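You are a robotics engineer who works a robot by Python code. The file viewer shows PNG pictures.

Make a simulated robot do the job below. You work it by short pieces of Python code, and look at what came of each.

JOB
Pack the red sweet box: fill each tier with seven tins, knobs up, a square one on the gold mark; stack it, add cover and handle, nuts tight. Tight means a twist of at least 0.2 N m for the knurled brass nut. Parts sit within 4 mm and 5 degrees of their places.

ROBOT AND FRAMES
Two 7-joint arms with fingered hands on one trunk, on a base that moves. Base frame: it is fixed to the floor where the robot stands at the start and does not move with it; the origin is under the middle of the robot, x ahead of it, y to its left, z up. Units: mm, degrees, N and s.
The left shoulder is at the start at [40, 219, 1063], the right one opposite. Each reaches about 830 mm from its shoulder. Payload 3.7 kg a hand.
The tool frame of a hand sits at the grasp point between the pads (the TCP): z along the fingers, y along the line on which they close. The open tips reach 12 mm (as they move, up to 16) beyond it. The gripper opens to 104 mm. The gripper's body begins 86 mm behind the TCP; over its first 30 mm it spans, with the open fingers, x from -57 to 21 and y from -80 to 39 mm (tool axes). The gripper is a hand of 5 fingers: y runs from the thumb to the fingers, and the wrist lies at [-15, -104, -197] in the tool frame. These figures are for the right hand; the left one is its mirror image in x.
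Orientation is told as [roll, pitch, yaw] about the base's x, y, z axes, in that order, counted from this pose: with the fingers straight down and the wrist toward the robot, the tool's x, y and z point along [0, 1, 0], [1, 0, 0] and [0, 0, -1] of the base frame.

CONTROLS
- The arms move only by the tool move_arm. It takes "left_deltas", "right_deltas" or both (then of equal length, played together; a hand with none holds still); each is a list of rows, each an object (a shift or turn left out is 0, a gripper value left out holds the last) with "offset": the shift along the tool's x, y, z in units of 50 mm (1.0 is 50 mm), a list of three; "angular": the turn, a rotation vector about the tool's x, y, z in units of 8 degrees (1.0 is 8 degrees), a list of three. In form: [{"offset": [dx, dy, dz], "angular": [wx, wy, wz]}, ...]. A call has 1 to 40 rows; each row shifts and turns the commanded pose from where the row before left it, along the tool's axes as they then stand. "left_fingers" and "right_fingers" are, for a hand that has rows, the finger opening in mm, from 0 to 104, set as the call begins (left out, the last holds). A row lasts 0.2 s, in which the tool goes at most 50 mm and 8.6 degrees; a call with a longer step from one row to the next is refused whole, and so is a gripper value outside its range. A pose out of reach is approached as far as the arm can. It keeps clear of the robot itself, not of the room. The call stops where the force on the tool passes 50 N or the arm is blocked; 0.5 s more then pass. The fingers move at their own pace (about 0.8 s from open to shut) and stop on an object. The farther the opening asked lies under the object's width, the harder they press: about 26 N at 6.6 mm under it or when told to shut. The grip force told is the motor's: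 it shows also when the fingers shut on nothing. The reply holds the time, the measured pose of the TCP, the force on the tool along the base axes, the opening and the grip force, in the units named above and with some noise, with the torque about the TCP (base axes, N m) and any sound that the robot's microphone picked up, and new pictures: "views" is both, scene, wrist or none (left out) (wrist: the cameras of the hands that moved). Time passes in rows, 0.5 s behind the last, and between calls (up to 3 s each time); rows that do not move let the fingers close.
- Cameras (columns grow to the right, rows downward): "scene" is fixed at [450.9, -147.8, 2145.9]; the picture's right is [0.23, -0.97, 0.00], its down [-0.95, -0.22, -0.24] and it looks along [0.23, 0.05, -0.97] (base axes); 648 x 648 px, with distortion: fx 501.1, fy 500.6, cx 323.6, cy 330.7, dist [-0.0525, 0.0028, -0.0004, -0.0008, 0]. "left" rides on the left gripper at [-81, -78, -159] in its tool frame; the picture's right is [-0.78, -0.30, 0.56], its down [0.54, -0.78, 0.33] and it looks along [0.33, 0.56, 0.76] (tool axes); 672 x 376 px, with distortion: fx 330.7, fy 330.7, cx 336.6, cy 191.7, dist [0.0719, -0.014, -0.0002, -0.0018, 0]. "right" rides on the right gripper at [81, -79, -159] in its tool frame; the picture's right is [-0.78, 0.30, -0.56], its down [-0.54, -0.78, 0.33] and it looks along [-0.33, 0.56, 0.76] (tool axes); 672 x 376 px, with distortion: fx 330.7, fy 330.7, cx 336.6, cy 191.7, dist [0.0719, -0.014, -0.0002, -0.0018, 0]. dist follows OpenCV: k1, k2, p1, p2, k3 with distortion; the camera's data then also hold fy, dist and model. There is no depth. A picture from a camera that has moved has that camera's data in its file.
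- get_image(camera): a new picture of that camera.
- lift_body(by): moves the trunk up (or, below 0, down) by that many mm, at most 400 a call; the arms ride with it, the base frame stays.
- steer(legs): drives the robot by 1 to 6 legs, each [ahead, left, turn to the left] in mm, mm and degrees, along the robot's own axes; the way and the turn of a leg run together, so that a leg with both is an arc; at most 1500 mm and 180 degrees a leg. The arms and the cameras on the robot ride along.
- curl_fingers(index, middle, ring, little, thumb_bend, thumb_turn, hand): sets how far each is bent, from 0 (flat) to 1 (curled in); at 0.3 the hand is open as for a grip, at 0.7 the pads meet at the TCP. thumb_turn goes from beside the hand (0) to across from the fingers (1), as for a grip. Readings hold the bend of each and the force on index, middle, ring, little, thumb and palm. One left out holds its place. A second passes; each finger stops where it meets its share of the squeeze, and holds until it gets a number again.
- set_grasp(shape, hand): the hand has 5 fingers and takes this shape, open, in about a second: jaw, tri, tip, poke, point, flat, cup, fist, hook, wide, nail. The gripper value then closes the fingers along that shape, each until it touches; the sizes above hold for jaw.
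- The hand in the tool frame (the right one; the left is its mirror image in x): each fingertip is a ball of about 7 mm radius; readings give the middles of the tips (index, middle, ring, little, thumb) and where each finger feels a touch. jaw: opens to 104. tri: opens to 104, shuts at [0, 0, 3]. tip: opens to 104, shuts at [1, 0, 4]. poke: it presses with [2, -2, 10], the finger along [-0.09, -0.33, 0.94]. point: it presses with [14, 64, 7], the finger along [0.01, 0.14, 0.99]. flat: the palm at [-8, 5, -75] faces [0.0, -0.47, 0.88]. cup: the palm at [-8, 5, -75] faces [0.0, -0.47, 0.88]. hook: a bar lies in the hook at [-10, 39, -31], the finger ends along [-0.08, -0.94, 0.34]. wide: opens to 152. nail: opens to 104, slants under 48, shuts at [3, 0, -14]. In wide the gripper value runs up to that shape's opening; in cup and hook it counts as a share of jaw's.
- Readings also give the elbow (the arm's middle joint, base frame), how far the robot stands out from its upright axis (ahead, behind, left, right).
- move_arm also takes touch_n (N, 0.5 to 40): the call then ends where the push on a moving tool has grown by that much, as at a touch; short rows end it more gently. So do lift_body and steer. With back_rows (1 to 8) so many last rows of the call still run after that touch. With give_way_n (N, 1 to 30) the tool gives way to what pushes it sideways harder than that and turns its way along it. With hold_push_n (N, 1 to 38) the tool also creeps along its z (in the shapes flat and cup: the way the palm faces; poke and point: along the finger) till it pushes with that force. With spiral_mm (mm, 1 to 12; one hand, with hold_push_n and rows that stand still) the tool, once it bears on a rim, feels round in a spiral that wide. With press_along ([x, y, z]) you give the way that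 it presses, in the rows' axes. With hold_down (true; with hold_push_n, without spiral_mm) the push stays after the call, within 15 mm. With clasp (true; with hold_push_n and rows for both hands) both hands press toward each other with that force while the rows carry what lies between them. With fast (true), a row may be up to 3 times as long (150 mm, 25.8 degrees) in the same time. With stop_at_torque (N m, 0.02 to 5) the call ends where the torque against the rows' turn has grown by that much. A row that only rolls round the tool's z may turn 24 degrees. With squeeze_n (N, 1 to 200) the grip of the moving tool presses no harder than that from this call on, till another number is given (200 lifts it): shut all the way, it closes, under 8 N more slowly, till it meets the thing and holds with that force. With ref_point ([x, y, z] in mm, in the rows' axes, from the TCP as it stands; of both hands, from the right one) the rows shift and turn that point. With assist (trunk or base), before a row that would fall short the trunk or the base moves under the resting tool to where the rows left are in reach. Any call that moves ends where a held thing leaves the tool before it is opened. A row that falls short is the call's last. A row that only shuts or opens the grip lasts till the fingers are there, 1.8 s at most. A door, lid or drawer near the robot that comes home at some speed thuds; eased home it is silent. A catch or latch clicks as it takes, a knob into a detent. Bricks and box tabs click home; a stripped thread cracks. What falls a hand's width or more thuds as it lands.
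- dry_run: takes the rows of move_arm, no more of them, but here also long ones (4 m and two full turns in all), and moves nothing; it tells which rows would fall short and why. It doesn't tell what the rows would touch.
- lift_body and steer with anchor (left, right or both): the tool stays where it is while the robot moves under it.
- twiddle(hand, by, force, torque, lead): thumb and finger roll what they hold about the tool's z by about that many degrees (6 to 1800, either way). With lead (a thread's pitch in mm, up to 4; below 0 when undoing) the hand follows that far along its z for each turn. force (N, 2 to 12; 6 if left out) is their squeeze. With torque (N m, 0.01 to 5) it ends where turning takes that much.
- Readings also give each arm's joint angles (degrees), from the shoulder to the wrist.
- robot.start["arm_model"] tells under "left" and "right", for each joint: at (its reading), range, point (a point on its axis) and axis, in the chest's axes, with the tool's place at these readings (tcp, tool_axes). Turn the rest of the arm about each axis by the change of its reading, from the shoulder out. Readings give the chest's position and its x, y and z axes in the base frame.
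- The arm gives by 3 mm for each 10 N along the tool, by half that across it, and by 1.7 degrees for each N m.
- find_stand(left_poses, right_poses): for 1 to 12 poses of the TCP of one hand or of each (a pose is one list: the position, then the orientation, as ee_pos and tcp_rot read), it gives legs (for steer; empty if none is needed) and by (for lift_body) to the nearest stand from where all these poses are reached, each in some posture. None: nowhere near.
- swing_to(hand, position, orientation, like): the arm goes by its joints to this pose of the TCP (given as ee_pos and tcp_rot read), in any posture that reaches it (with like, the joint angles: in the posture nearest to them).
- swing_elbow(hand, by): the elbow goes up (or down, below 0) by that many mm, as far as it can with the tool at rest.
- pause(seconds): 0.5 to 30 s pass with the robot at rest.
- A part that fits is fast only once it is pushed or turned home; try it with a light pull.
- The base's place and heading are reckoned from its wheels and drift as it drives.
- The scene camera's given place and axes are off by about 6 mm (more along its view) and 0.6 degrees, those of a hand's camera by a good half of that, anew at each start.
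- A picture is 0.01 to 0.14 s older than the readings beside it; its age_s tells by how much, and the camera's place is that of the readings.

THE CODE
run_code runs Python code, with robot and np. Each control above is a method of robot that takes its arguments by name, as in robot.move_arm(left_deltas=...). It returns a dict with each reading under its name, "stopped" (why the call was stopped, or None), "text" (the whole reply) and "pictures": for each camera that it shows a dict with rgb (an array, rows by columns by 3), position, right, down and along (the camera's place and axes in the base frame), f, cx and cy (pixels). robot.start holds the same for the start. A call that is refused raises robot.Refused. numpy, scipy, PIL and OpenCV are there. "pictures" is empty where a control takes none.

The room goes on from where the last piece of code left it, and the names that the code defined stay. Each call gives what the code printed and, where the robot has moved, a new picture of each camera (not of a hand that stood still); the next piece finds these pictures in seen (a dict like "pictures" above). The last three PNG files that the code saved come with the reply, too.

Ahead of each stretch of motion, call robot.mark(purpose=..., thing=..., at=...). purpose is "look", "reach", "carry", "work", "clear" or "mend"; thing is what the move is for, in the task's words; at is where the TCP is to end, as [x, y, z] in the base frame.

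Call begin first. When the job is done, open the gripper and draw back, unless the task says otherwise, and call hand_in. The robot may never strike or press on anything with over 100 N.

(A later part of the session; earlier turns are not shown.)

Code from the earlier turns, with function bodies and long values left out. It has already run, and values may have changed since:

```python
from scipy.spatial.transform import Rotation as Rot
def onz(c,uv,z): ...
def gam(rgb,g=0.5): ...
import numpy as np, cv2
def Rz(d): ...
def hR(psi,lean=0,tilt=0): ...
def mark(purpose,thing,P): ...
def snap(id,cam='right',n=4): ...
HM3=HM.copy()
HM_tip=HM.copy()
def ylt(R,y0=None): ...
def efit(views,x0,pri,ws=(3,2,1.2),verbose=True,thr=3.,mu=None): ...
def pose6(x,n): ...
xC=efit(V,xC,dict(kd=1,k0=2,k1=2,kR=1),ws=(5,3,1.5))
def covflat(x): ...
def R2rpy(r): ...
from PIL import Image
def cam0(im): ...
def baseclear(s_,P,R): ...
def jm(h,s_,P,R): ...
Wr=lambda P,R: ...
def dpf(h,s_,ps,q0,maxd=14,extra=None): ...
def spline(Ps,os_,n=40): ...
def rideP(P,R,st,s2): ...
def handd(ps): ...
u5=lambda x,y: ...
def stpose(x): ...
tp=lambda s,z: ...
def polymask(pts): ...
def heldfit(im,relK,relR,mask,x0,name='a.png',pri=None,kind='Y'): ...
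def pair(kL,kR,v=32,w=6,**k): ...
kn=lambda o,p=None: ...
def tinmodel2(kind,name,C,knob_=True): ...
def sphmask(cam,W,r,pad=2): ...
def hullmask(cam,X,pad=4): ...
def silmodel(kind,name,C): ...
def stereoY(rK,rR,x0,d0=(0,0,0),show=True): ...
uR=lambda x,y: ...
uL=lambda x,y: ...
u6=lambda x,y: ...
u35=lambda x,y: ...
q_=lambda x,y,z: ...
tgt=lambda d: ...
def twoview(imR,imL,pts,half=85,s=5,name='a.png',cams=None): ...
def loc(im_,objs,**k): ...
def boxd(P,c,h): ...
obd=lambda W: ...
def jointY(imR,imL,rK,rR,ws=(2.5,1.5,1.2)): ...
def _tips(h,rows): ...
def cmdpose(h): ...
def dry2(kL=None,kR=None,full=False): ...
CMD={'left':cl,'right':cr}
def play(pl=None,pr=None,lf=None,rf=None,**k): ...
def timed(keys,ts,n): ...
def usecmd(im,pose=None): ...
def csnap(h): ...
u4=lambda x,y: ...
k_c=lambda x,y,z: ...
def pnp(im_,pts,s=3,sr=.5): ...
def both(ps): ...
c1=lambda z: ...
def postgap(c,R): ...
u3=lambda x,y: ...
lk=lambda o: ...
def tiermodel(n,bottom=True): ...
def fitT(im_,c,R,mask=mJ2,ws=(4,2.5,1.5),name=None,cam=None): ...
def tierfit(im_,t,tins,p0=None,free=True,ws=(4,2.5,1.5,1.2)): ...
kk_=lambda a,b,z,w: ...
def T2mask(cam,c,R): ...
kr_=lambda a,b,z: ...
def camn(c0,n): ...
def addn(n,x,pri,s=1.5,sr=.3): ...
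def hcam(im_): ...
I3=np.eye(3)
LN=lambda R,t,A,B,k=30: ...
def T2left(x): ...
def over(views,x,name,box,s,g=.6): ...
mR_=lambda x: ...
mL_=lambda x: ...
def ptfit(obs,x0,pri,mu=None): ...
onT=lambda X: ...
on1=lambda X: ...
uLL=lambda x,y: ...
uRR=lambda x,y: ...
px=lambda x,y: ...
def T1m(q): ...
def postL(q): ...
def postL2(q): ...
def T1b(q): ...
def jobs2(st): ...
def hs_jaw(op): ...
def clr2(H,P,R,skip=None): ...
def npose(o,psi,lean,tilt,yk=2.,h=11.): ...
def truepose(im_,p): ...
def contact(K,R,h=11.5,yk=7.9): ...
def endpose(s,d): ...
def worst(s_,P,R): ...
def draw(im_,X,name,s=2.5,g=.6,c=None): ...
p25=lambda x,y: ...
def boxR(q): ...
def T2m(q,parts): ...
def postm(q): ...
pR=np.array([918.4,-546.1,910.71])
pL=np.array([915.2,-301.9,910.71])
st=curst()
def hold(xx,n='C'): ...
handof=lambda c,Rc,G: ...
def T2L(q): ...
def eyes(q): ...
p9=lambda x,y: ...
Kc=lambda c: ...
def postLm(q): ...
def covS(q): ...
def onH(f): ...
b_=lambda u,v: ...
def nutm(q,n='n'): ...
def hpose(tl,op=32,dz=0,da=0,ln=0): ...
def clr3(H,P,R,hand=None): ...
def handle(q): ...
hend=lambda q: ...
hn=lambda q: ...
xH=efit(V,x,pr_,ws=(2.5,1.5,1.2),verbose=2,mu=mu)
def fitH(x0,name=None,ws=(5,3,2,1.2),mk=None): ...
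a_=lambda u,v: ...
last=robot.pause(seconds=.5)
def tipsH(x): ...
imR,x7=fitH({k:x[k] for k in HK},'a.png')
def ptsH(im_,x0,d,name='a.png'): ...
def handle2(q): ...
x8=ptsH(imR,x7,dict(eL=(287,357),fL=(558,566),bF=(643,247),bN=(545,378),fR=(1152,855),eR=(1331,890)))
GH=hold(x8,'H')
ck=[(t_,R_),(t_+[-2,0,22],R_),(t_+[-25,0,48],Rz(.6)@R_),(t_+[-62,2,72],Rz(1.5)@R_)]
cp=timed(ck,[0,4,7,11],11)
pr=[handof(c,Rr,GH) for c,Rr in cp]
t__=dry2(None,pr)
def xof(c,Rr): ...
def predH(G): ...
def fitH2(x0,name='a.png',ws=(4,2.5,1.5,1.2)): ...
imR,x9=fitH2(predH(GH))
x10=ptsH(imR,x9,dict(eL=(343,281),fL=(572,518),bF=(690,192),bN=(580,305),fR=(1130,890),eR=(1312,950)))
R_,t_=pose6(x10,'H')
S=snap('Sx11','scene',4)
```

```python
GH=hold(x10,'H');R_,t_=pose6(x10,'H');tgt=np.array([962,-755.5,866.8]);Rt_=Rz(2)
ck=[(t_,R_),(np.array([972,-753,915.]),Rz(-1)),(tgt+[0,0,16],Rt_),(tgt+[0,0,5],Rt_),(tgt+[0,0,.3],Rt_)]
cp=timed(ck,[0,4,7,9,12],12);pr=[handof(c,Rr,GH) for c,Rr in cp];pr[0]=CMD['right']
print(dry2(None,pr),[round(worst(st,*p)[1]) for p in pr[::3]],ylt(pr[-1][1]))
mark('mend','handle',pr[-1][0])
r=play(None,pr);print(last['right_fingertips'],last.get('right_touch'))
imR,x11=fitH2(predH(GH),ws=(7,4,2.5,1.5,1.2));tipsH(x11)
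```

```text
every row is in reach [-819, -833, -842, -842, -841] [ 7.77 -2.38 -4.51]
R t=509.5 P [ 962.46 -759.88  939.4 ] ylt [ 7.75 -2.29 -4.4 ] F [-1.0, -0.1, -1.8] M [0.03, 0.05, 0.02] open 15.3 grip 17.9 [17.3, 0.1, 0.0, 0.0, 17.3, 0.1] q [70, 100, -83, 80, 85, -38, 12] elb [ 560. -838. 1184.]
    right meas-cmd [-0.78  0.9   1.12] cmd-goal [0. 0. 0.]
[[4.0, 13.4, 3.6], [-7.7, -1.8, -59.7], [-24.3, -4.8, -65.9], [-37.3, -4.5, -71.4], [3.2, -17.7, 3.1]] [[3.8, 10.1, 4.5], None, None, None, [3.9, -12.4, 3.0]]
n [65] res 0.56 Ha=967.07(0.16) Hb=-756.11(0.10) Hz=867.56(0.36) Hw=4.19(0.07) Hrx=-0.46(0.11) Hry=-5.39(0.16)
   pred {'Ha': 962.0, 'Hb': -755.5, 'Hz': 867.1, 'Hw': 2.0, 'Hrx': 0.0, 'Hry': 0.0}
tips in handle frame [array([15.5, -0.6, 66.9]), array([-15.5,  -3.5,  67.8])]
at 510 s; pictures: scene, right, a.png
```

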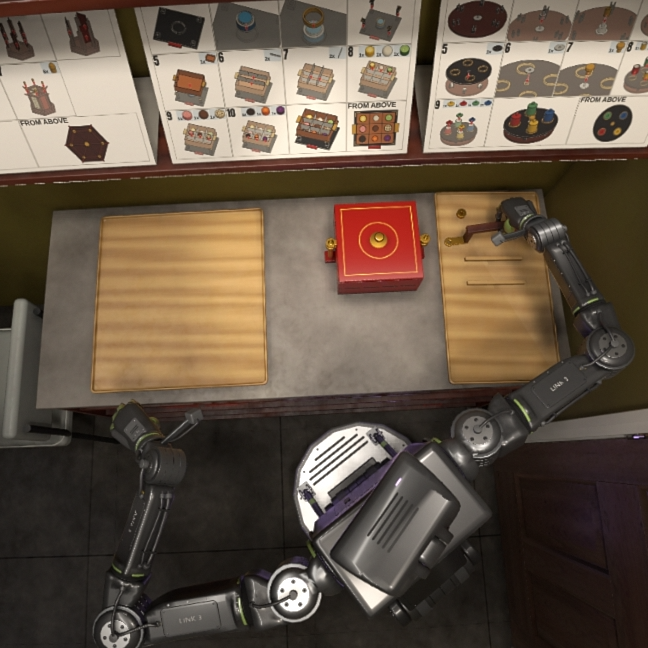

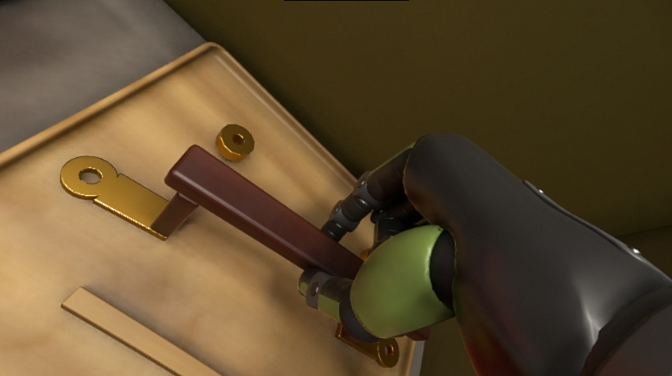

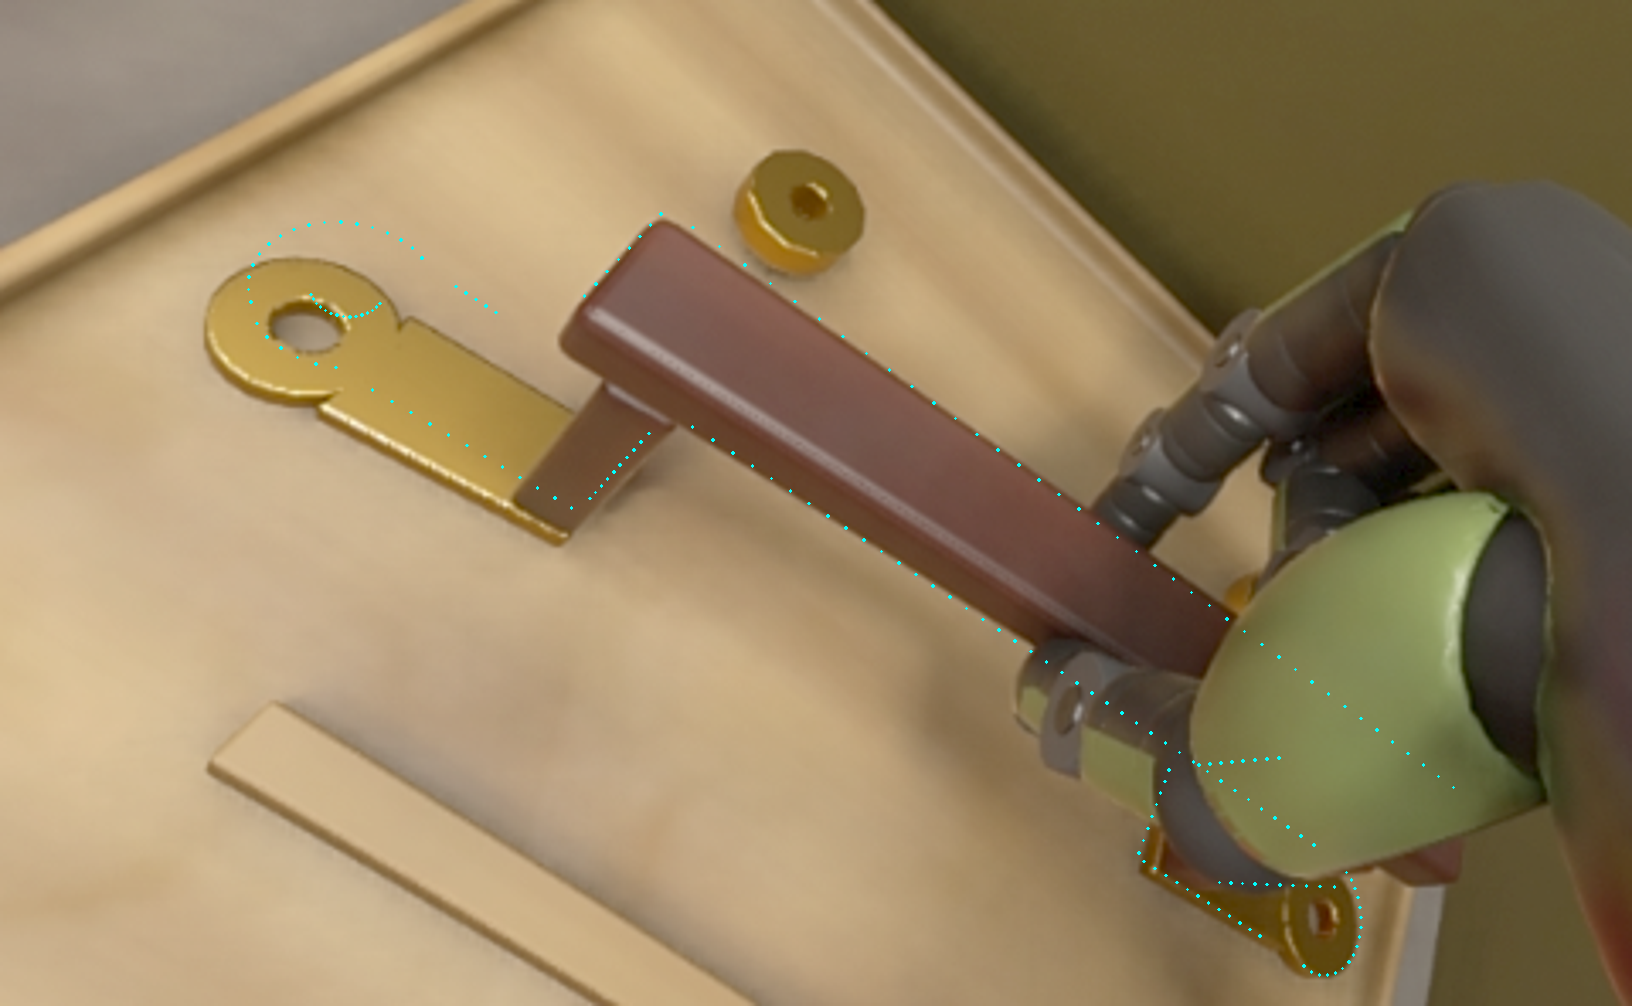

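```python
x12=ptsH(imR,x11,dict(eL=(307,324),fL=(560,546),bF=(665,219),bN=(561,342),fR=(1143,871),eR=(1324,916)),'b.png');tipsH(x12)
R_,t_=pose6(x12,'H');zc=[(t_+R_@[a,b,0])[2].round(1) for a in(-12,12) for b in(-122,122)];print(zc)
P0,R0=CMD['right'];dn=float(np.clip(x12['Hz']-866.6,0.5,5))
r=play(None,[(P0,R0),(P0-[0,0,dn/2],R0),(P0-[0,0,dn],R0)])
P1=P0-[0,0,dn];Rn=hR(x12['Hw'],0,-2)
r=play(None,timed([(P1,R0),(P1,R0),(P1+[0,1,14],R0),(P1+[0,3,25],Rn)],[0,2,4,6],6),rf=40)
last=robot.set_grasp(shape='tri',hand='right')
x=dict(Ha=x12['Ha'],Hb=x12['Hb'],Hz=867.3,Hw=x12['Hw'],Hrx=0,Hry=0)
imR,x13=fitH2(x,ws=(6,4,2.5,1.5,1.2))
```

```text
res [-0.4  0.6  1.2 -0.2  0.6 -2.4 -0.6  1.9 -1.2 -1.   0.3  0.9] {'Ha': 961.59, 'Hb': -756.79, 'Hz': 868.57, 'Hw': 6.26, 'Hrx': -0.61, 'Hry': 0.55}
n [121] res 0.30 Ha=961.81(0.09) Hb=-756.94(0.05) Hz=867.53(0.18) Hw=6.29(0.05) Hrx=-0.35(0.05) Hry=0.19(0.09)
tips in handle frame [array([14.3, -0.1, 68.1]), array([-16.7,  -1.8,  66.1])]
[np.float64(868.3), np.float64(866.9), np.float64(868.2), np.float64(866.8)]
R t=510.1 P [ 965.21 -760.44  937.3 ] ylt [ 7.75 -2.29 -4.5 ] F [-0.3, 0.2, -0.3] M [-0.01, -0.03, 0.0] open 15.3 grip 18.3 [17.3, 0.0, 0.0, 0.1, 17.4, 0.1] q [70, 100, -83, 80, 85, -38, 12] elb [ 564. -839. 1186.]
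    right meas-cmd [ 1.97  0.33 -0.05] cmd-goal [0. 0. 0.]
R t=512.5 P [ 964.37 -757.92  963.5 ] ylt [ 6.43  0.   -2.1 ] F [-0.8, 0.4, -0.9] M [-0.04, 0.02, 0.0] open 39.8 grip 0.1 [0.1, 0.1, 0.0, 0.0, 0.0, 0.1] q [72, 99, -78, 78, 88, -46, 11] elb [ 567. -836. 1186.]
    right meas-cmd [ 1.12 -0.15  1.15] cmd-goal [0. 0. 0.]
n [123] res 0.30 Ha=960.65(0.13) Hb=-757.03(0.07) Hz=869.35(0.29) Hw=5.96(0.06) Hrx=-0.87(0.07) Hry=-0.46(0.10)
   pred {'Ha': 961.81, 'Hb': -756.94, 'Hz': 867.3, 'Hw': 6.29, 'Hrx': 0.0, 'Hry': 0.0}
at 514 s; pictures: scene, right, b.png, a.png
```

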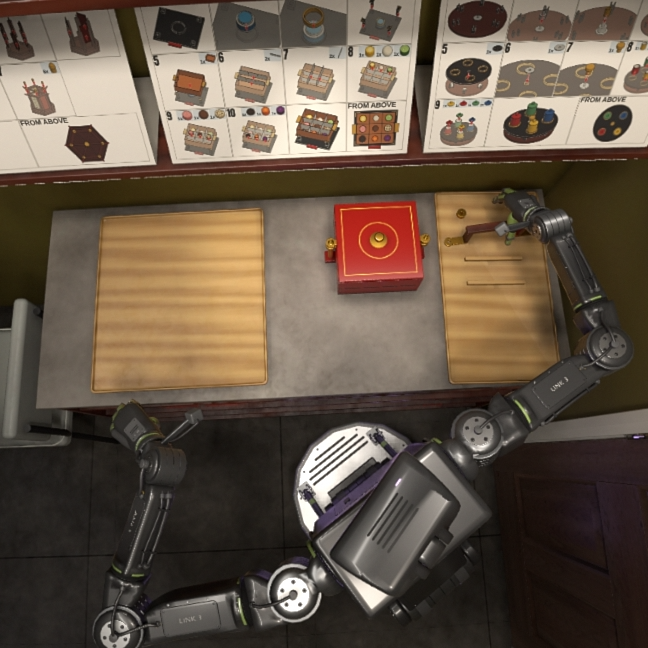

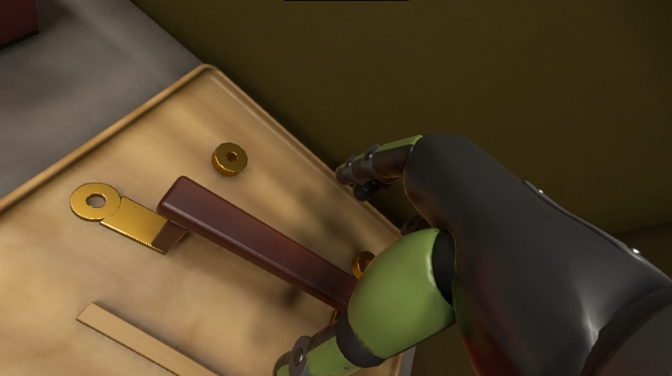

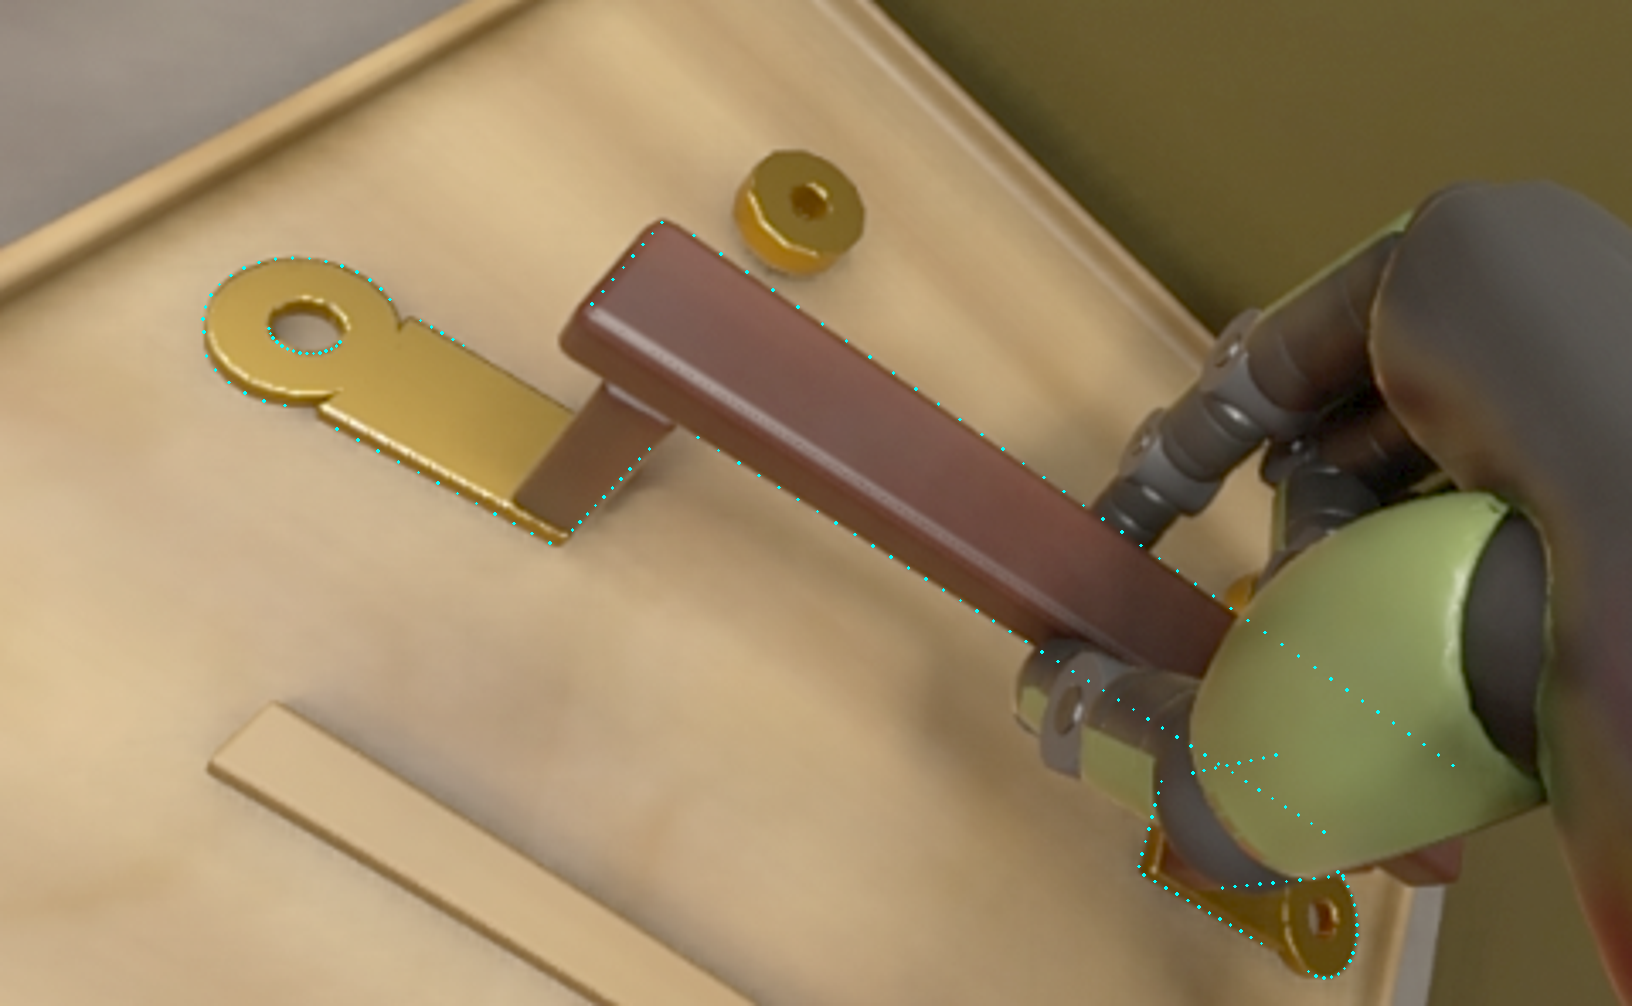

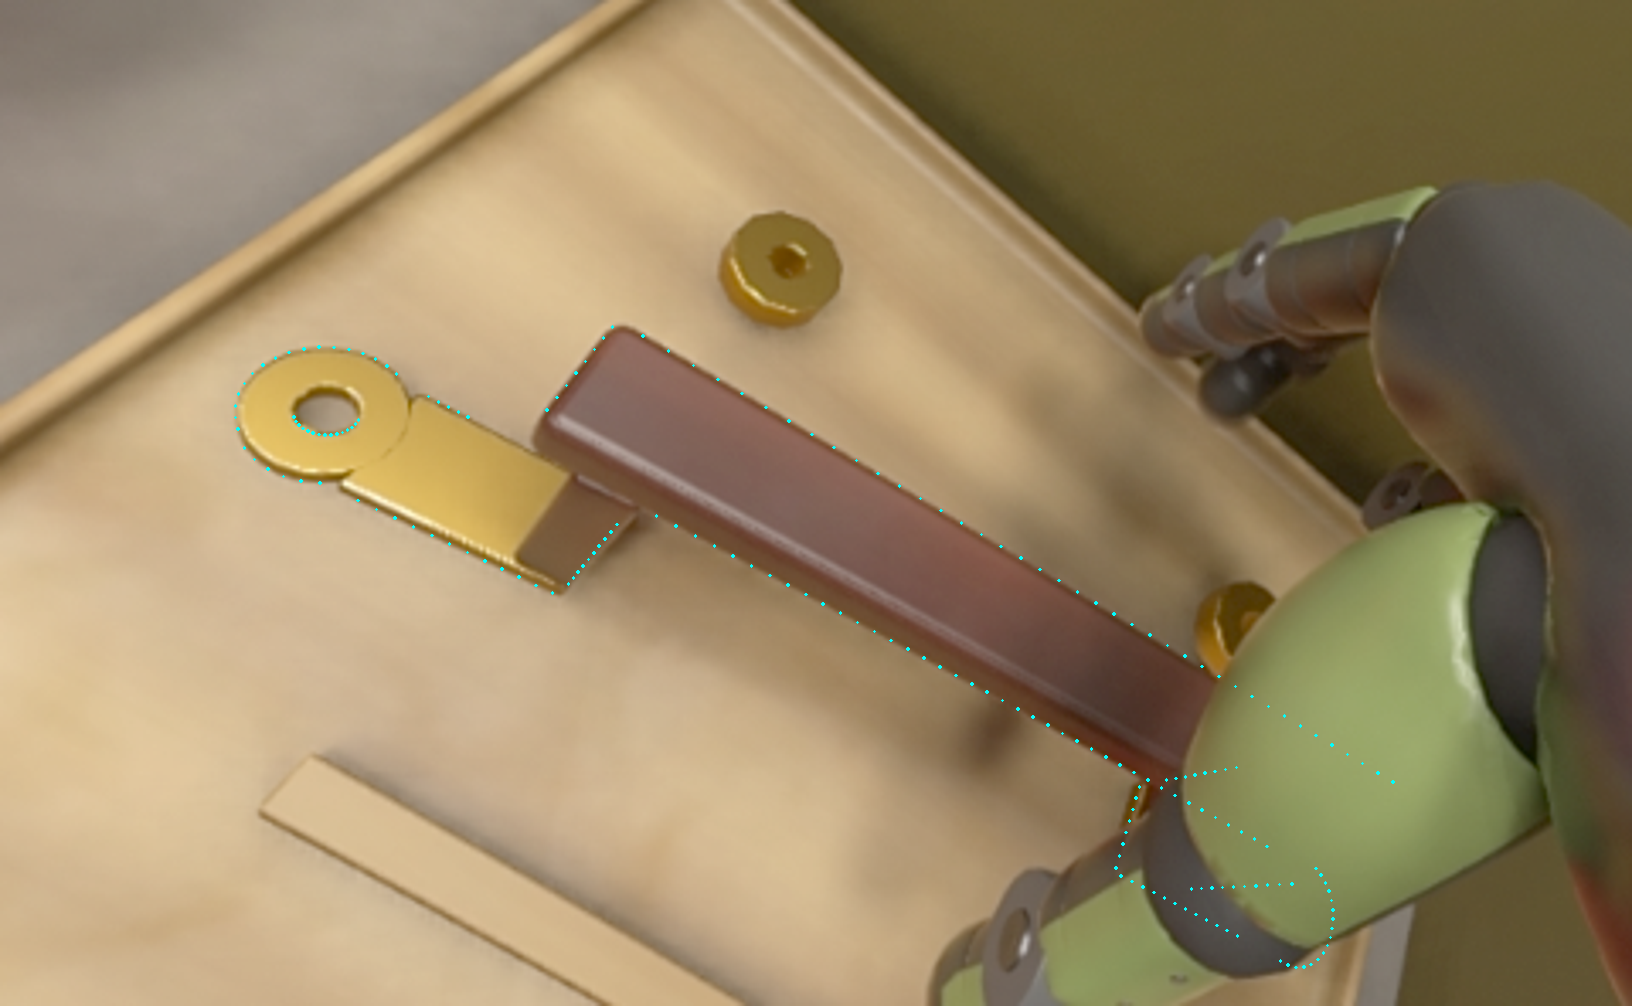

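```python
tH=np.array([961.4,-757.0,867.2]);RH=Rz(6.2);Rh=hR(6.2,0,-3.5)
P1=tH+[0,0,67.2]-Rh@np.array([0,.8,3.6]);P0,R0=CMD['right'];print(P1)
mark('reach','handle',P1)
r=play(None,timed([(P0,R0),(P1+[0,0,16],Rh),(P1,Rh)],[0,3,7],7),rf=34)
print(last['right_fingertips'],last.get('right_touch'));assert last.get('right_touch') is None or not any(last['right_touch'])
r=play(None,[(P1,Rh)]*6,rf=0,squeeze_n=14)
print(last['right_fingertips'],last.get('right_touch'));assert 12<last['right_opening']<28
mark('carry','handle',np.array([916.7,-424,1038]))
r=play(None,timed([(P1,Rh),(P1+[0,0,14],Rh)],[0,5],5))
print(last['right_fingertips'],last.get('right_touch'))
def fitH2(x0,name='a.png',ws=(4,2.5,1.5,1.2)):
    im_=csnap('right');x=dict(xH);x.update(x0);V=[(im_,cam0(im_),handle2,HM3)]
    x=efit(V,x,dict(Ha=4,Hb=4,Hz=3,Hw=3,Hrx=3,Hry=4),ws=ws);print('   pred',{k:round(float(v),2) for k,v in x0.items()})
    if name: over(V,x,name,[np.array((0,80,480,376))],3.4)
    return im_,x
imR,x14=fitH2(dict(Ha=tH[0],Hb=tH[1],Hz=tH[2]+13.5,Hw=6.2,Hrx=0,Hry=0),ws=(6,4,2.5,1.5,1.2));tipsH(x14)
```

```text
[ 960.39 -757.11  937.94]
R t=515.4 P [ 961.02 -756.14  936.7 ] ylt [ 5.95  0.3  -3.4 ] F [-0.6, -0.1, -1.2] M [0.02, 0.05, 0.0] open 34.8 grip 0.1 [0.0, 0.0, 0.0, 0.0, 0.1, 0.0] q [69, 100, -82, 80, 87, -39, 14] elb [ 565. -838. 1184.]
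    right meas-cmd [ 0.64  0.97 -1.24] cmd-goal [0. 0. 0.]
[[8.5, 24.1, 4.4], [-8.2, 23.5, 3.4], [-24.8, -6.9, -55.2], [-36.7, -7.5, -62.7], [-0.1, -24.9, 3.2]] None
R t=517.5 P [ 959.91 -756.77  938.2 ] ylt [ 5.95  0.3  -3.4 ] F [0.13, 0.22, 0.16] M [-0.02, 0.0, 0.03] open 17.8 grip 14.6 [5.3, 7.4, 0.1, 0.0, 12.2, 0.0] q [69, 100, -82, 80, 87, -39, 14] elb [ 562. -834. 1183.]
    right meas-cmd [-0.48  0.34  0.26] cmd-goal [0. 0. 0.]
[[8.7, 13.8, 3.6], [-9.5, 14.2, 4.3], [-22.9, -6.9, -63.2], [-35.7, -7.0, -68.1], [-0.1, -18.1, 3.1]] [[8.0, 10.0, 3.4], [-9.3, 9.0, 4.0], None, None, [-0.2, -13.2, 3.2]]
R t=518.9 P [ 960.38 -756.59  952.1 ] ylt [ 5.95  0.3  -3.4 ] F [-0.3, -0.1, -0.9] M [0.02, -0.03, 0.0] open 17.8 grip 14.4 [5.8, 6.6, 0.0, 0.0, 12.5, 0.1] q [70, 101, -80, 80, 87, -42, 13] elb [ 559. -838. 1188.]
    right meas-cmd [-0.01  0.52  0.16] cmd-goal [0. 0. 0.]
[[8.7, 13.8, 3.6], [-9.5, 14.2, 4.3], [-25.1, -4.1, -65.0], [-36.4, -5.4, -70.0], [0.8, -18.5, 2.8]] [[7.6, 8.9, 4.7], [-8.8, 8.9, 2.6], None, None, [-0.1, -13.3, 2.4]]
n [117] res 0.38 Ha=962.15(0.11) Hb=-756.38(0.06) Hz=881.64(0.22) Hw=4.94(0.05) Hrx=0.86(0.07) Hry=-2.91(0.09)
   pred {'Ha': 961.4, 'Hb': -757.0, 'Hz': 880.7, 'Hw': 6.2, 'Hrx': 0.0, 'Hry': 0.0}
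tips in handle frame [array([15.5,  9.1, 66.8]), array([-16.7,   0.5,  67.3])]
at 519 s; pictures: scene, right, a.png
```

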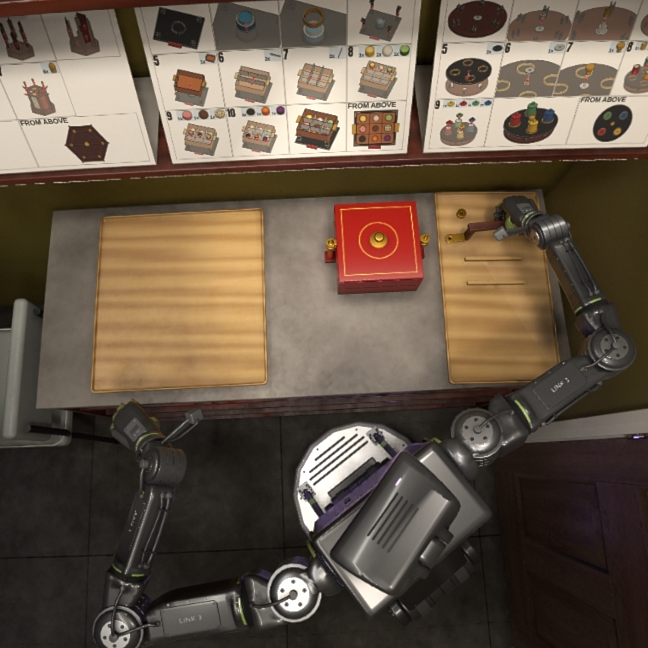

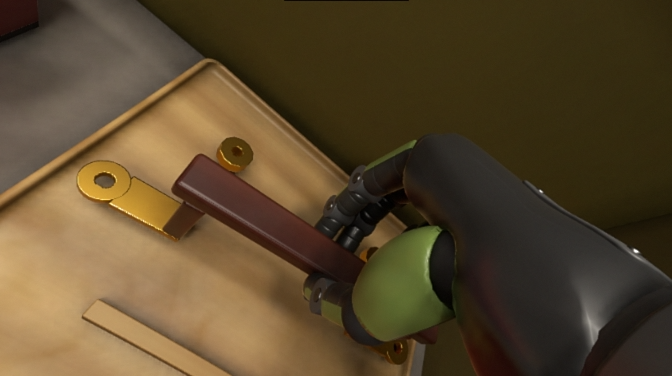

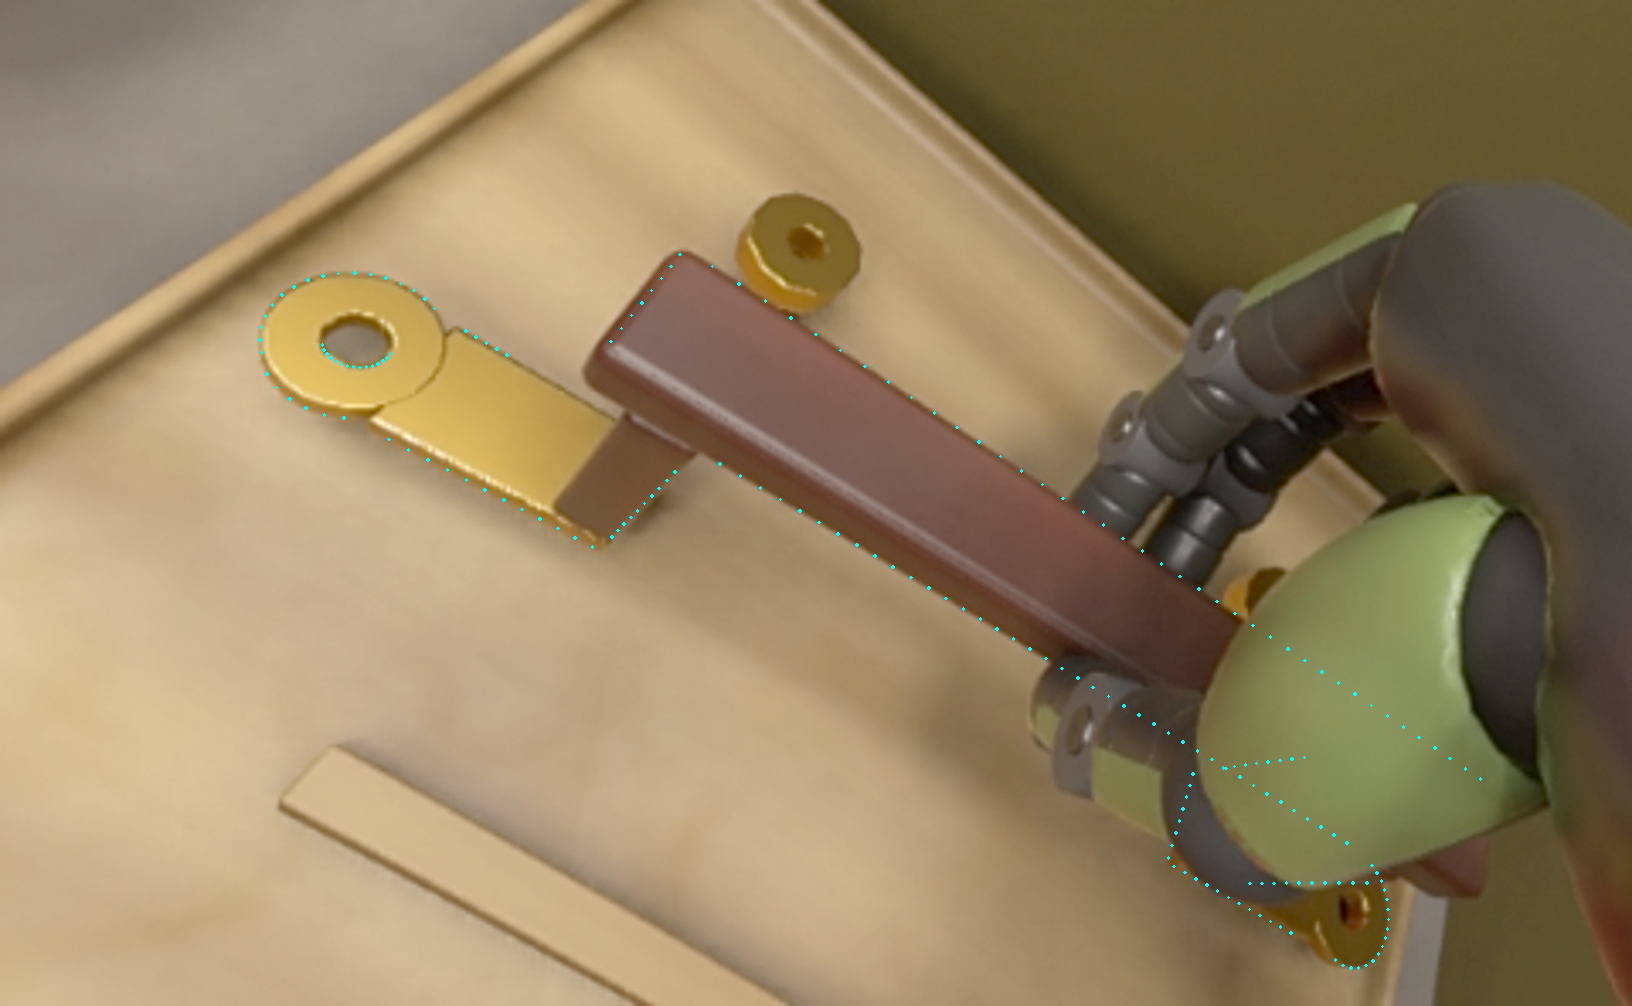

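```python
GH=hold(x14,'H');R_,t_=pose6(x14,'H');cB=np.array([917.6,-425.8,0]);RcB=Rz(.7)
ck=[(t_,R_),(t_+[-4,3,45],R_),(np.array([938,-728,992.]),Rz(3)),(np.array([922,-655,1013.]),Rz(1.5)),(np.array([918,-530,1014.]),RcB),(cB+[0,-14,1011],RcB),(cB+[0,0,997],RcB)]
cp=timed(ck,[0,4,9,13,18,23,27],27);pr=[handof(c,Rr,GH) for c,Rr in cp];pr[0]=CMD['right']
print('gap',min(c[2]-989.6 for c,R__ in cp if -700<c[1]<-440),'wrist',max(((P+R@[-15,-104,-197])[2]+55,(P+R@[-15,-104,-197])[0]+55) for P,R in pr))
v,Q=dpf('right',st,pr,np.array(last['right_joint angles']));print(round(v),[round(worst(st,*p)[1]) for p in pr[::3]],max(np.linalg.norm(a[0]-b[0]) for a,b in zip(pr[:-1],pr[1:])))
t__=dry2(None,pr);print(t__);assert t__.startswith('every row') and v>5
r=play(None,pr);print(last['right_fingertips'],last.get('right_touch'))
imR,x15=fitH2(predH(GH),ws=(3,2,1.5,1.2));tipsH(x15);S=snap('Sx12','scene',6)
def eyesH(q):
    R,t=pose6(q,'H');return [('c',R,t+R@[0,s*q['ey'],0],q['ft'],r_,0,350) for s in(1,-1) for r_ in(12.6,4.9)]+[('c',I3,np.r_[pL[:2],0],988,3.3,0,350),('c',I3,np.r_[pL[:2],0],966.4,12.4,0,350),('c',I3,np.r_[pR[:2],0],988,3.3,0,350),('c',I3,np.r_[pR[:2],0],966.4,12.4,0,350)]
V=[(imR,cam0(imR),eyesH,HM3)]
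over(V*2,x15,'b.png',[np.array((60,140,160,250)),np.array((360,315,430,376))],9.)
```

```text
gap 16.38788094970846 wrist (np.float64(1335.4996588920021), np.float64(869.5796600676299))
23 [-842, -843, -843, -839, -833, -811, -775, -733, -710, -704] 26.94320953234905
every row is in reach
R t=525.5 P [ 920.54 -424.14 1067.4 ] ylt [ 2.13 -0.4  -0.3 ] F [0.0, 0.2, -0.6] M [0.01, -0.02, -0.05] open 18.6 grip 13.9 [5.6, 7.1, 0.0, 0.0, 12.7, 0.0] q [80, 62, -58, 97, 54, -96, 58] elb [ 694. -689. 1150.]
    right meas-cmd [1.11 1.47 0.09] cmd-goal [0. 0. 0.]
[[8.4, 13.7, 3.5], [-9.7, 14.1, 3.1], [-25.1, -4.1, -65.0], [-36.4, -5.4, -70.0], [0.5, -18.2, 2.8]] [[8.0, 9.1, 2.3], [-9.2, 9.2, 2.8], None, None, [0.1, -12.9, 3.2]]
n [117] res 0.47 Ha=918.60(0.11) Hb=-426.70(0.06) Hz=996.48(0.21) Hw=0.74(0.05) Hrx=-0.65(0.06) Hry=-1.04(0.10)
   pred {'Ha': 917.6, 'Hb': -425.8, 'Hz': 997.0, 'Hw': 0.7, 'Hrx': -0.0, 'Hry': 0.0}
tips in handle frame [array([15.6,  9. , 67.2]), array([-16.1,   0.4,  68.2])]
at 526 s; pictures: scene, right, a.png, b.png
```

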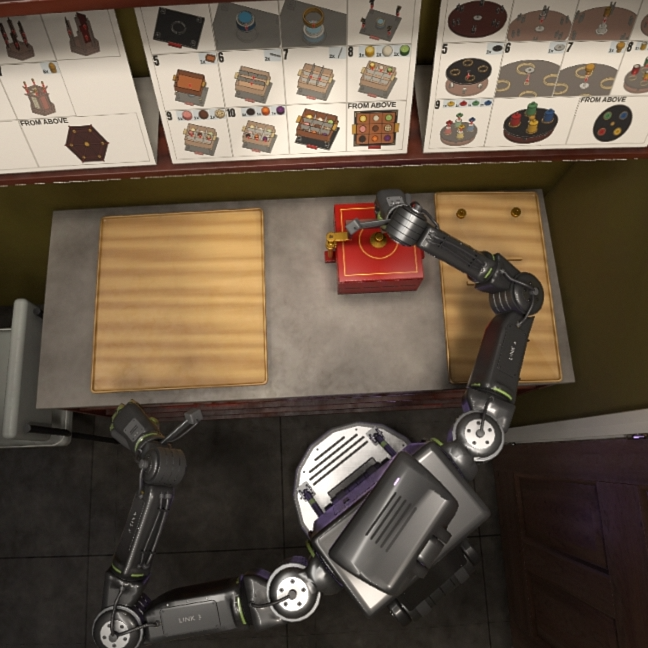

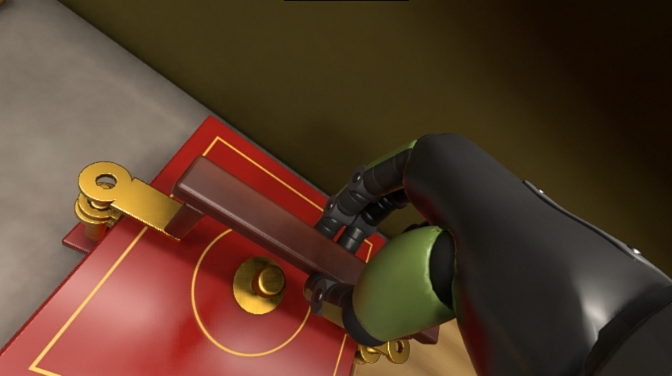

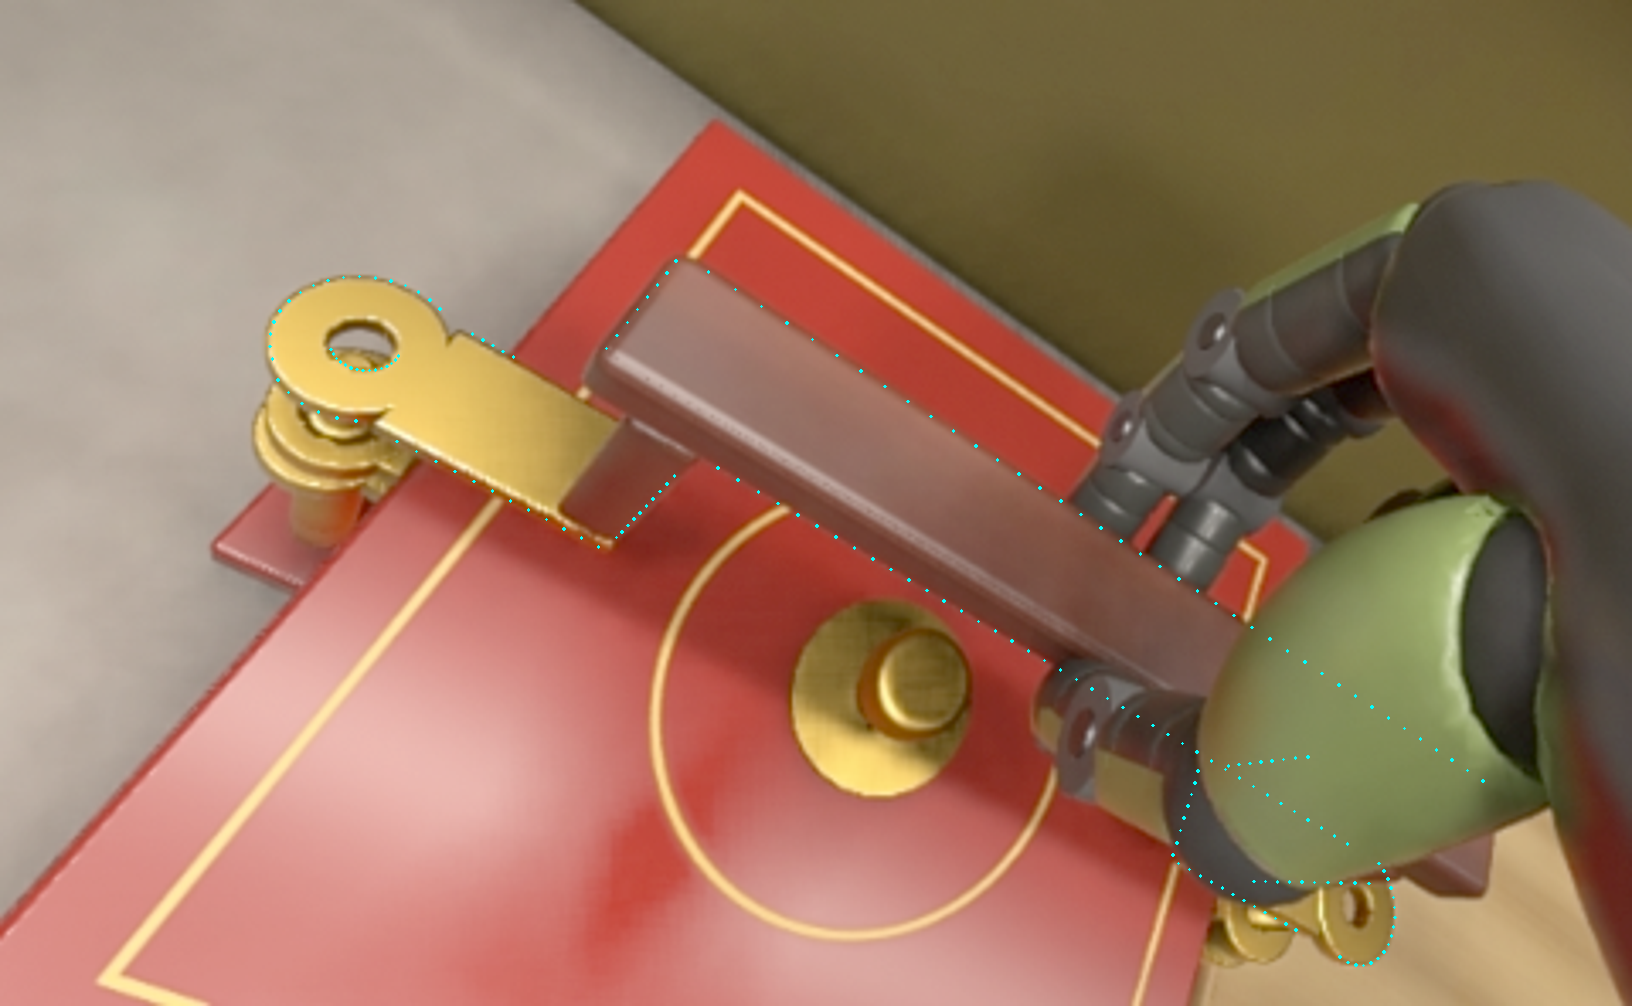

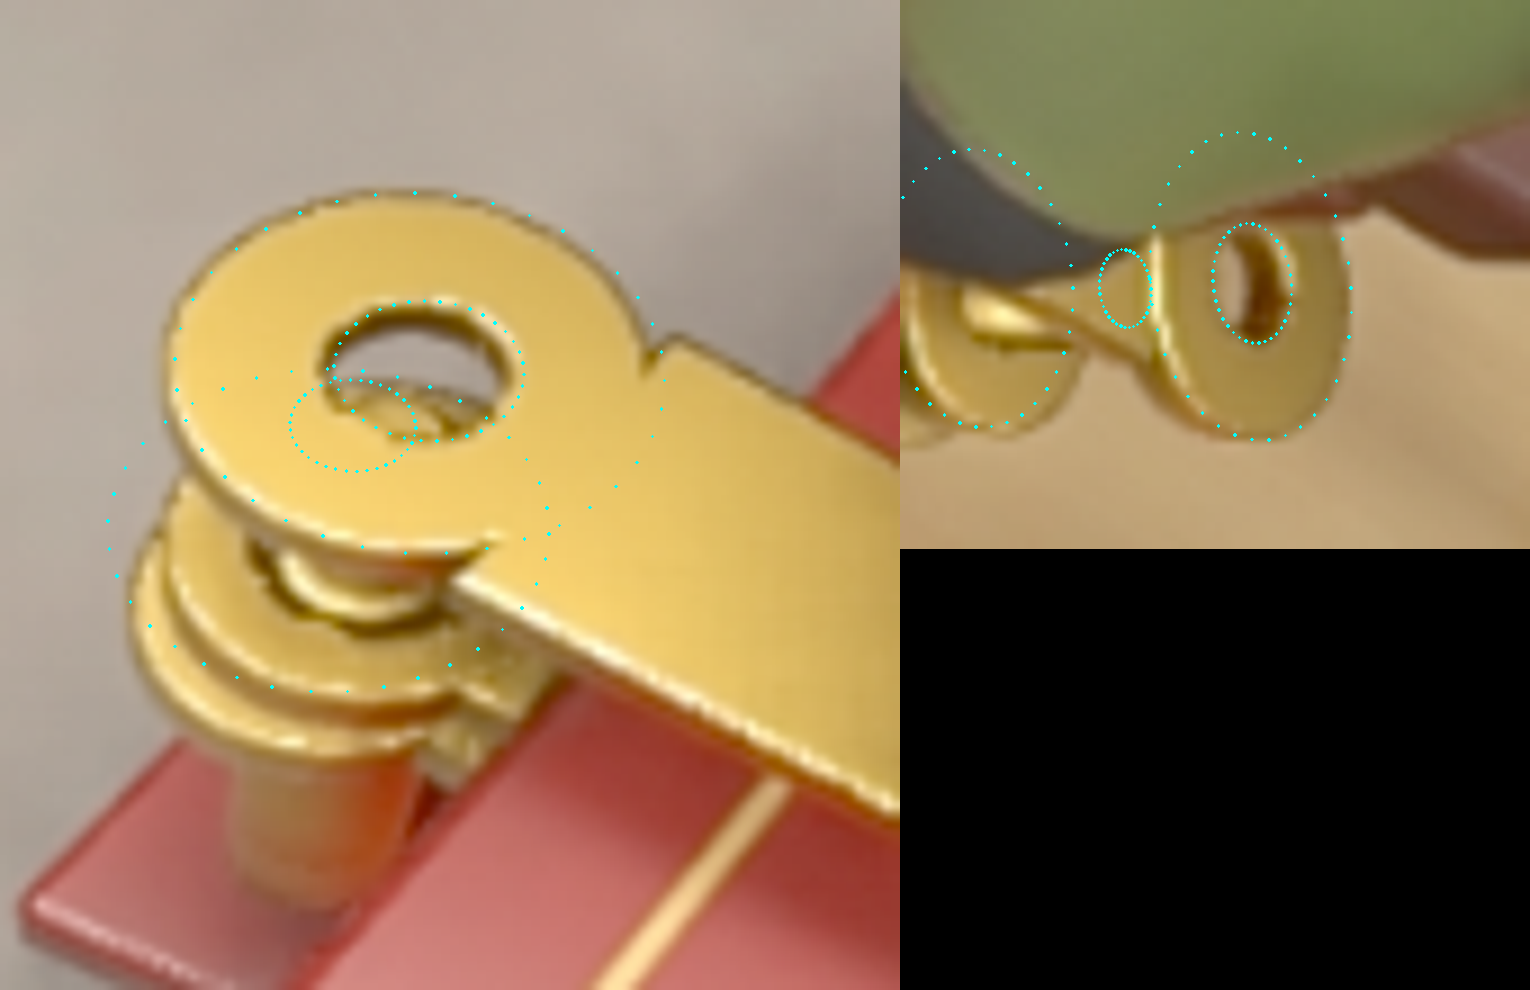

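```python
def pm_(pts,s=3.4,oy=80): return cv2.fillPoly(np.zeros((376,672),np.uint8),[np.round(np.array(pts)/s+[0,oy]).astype(np.int32)],1)>0
hmask=pm_([(255,270),(440,265),(560,360),(680,240),(1300,640),(1500,850),(1410,980),(1300,980),(1160,880),(1030,680),(700,480),(600,560),(260,400)])|HM3
def covE(q):
    R,t=pose6(q,'C');return covflat(q)+[('c',R,t+R@[0,122.1,0],0,12.35,-95,20),('c',R,t+R@[0,-122.1,0],0,12.35,20,130)]
def solveBoth(im_,xh,xc,hm,name=True):
    x=dict(xC);x.update(xc);c_=cam0(im_)
    xc=efit([(im_,c_,covflat,hm)],x,dict(Ca=4,Cb=4,Cz=3,Cw=1,Crx=.4,Cry=.4),ws=(5,3,1.5,1.2),verbose=2,mu=dict(x,Crx=0,Cry=0))
    def hE(q):
        R,t=pose6(q,'H');o=handle(q);return [o[0],o[1],o[3],o[6]]+hend(q)+[('c',R,t+R@[0,q['ey'],0],q['ft'],q['er'],75,285),('c',R,t+R@[0,q['ey'],0],q['ft'],q['br'],-75,75),('c',R,t+R@[0,-q['ey'],0],q['ft'],q['er'],45,200),('c',R,t+R@[0,-q['ey'],0],q['ft'],q['br'],-50,50)]
    x=dict(xh);x.setdefault('br',4.7);x['ey']=122.1
    xh=efit([(im_,c_,hE,HM3)],x,dict(Ha=3,Hb=3,Hz=2,Hw=1,Hrx=1,Hry=1.5,ey=.15,er=.3,br=.3,hl=.5,hw=.3),ws=(2,1.5,1.2),verbose=2)
    Rc,tc=pose6(xc,'C');Rh_,th=pose6(xh,'H');d={}
    for s,n in((1,'L'),(-1,'R')):
        e=th+Rh_@[0,s*xh['ey'],0];l=Rc.T@(e-tc)-[0,s*122.1,0];d[n]=l;print('  eyelet',n,'rel. to the cover eyelet',l)
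    if name:
        x=dict(xc);x.update(xh);V=[(im_,c_,lambda q:hE(q)+covE(q),HM3)];over(V*2,x,'b.png',[np.array((50,130,160,250)),np.array((350,315,430,376))],8.5)
    return xh,xc,d
xh,xc,d=solveBoth(imR,x15,dict(Ca=917.5,Cb=-426,Cz=967,Cw=.62,Crx=0,Cry=0),hmask)
```

```text
n [53] res 0.05 Ca=917.25(0.10) Cb=-426.75(0.07) Cz=967.22(0.26) Cw=0.64(0.07) Crx=0.03(0.20) Cry=-0.12(0.19)
n [107] res 0.37 Ha=918.25(0.18) Hb=-427.05(0.09) Hz=996.30(0.44) Hw=0.82(0.06) Hrx=-0.39(0.11) Hry=-0.70(0.11) ey=122.16(0.14) er=12.56(0.10) br=4.72(0.12) hl=89.33(0.17) hw=10.15(0.06)
  eyelet L rel. to the cover eyelet [ 0.68 -0.24 28.16]
  eyelet R rel. to the cover eyelet [ 1.44 -0.34 29.99]
at 526 s; pictures: b.png
```

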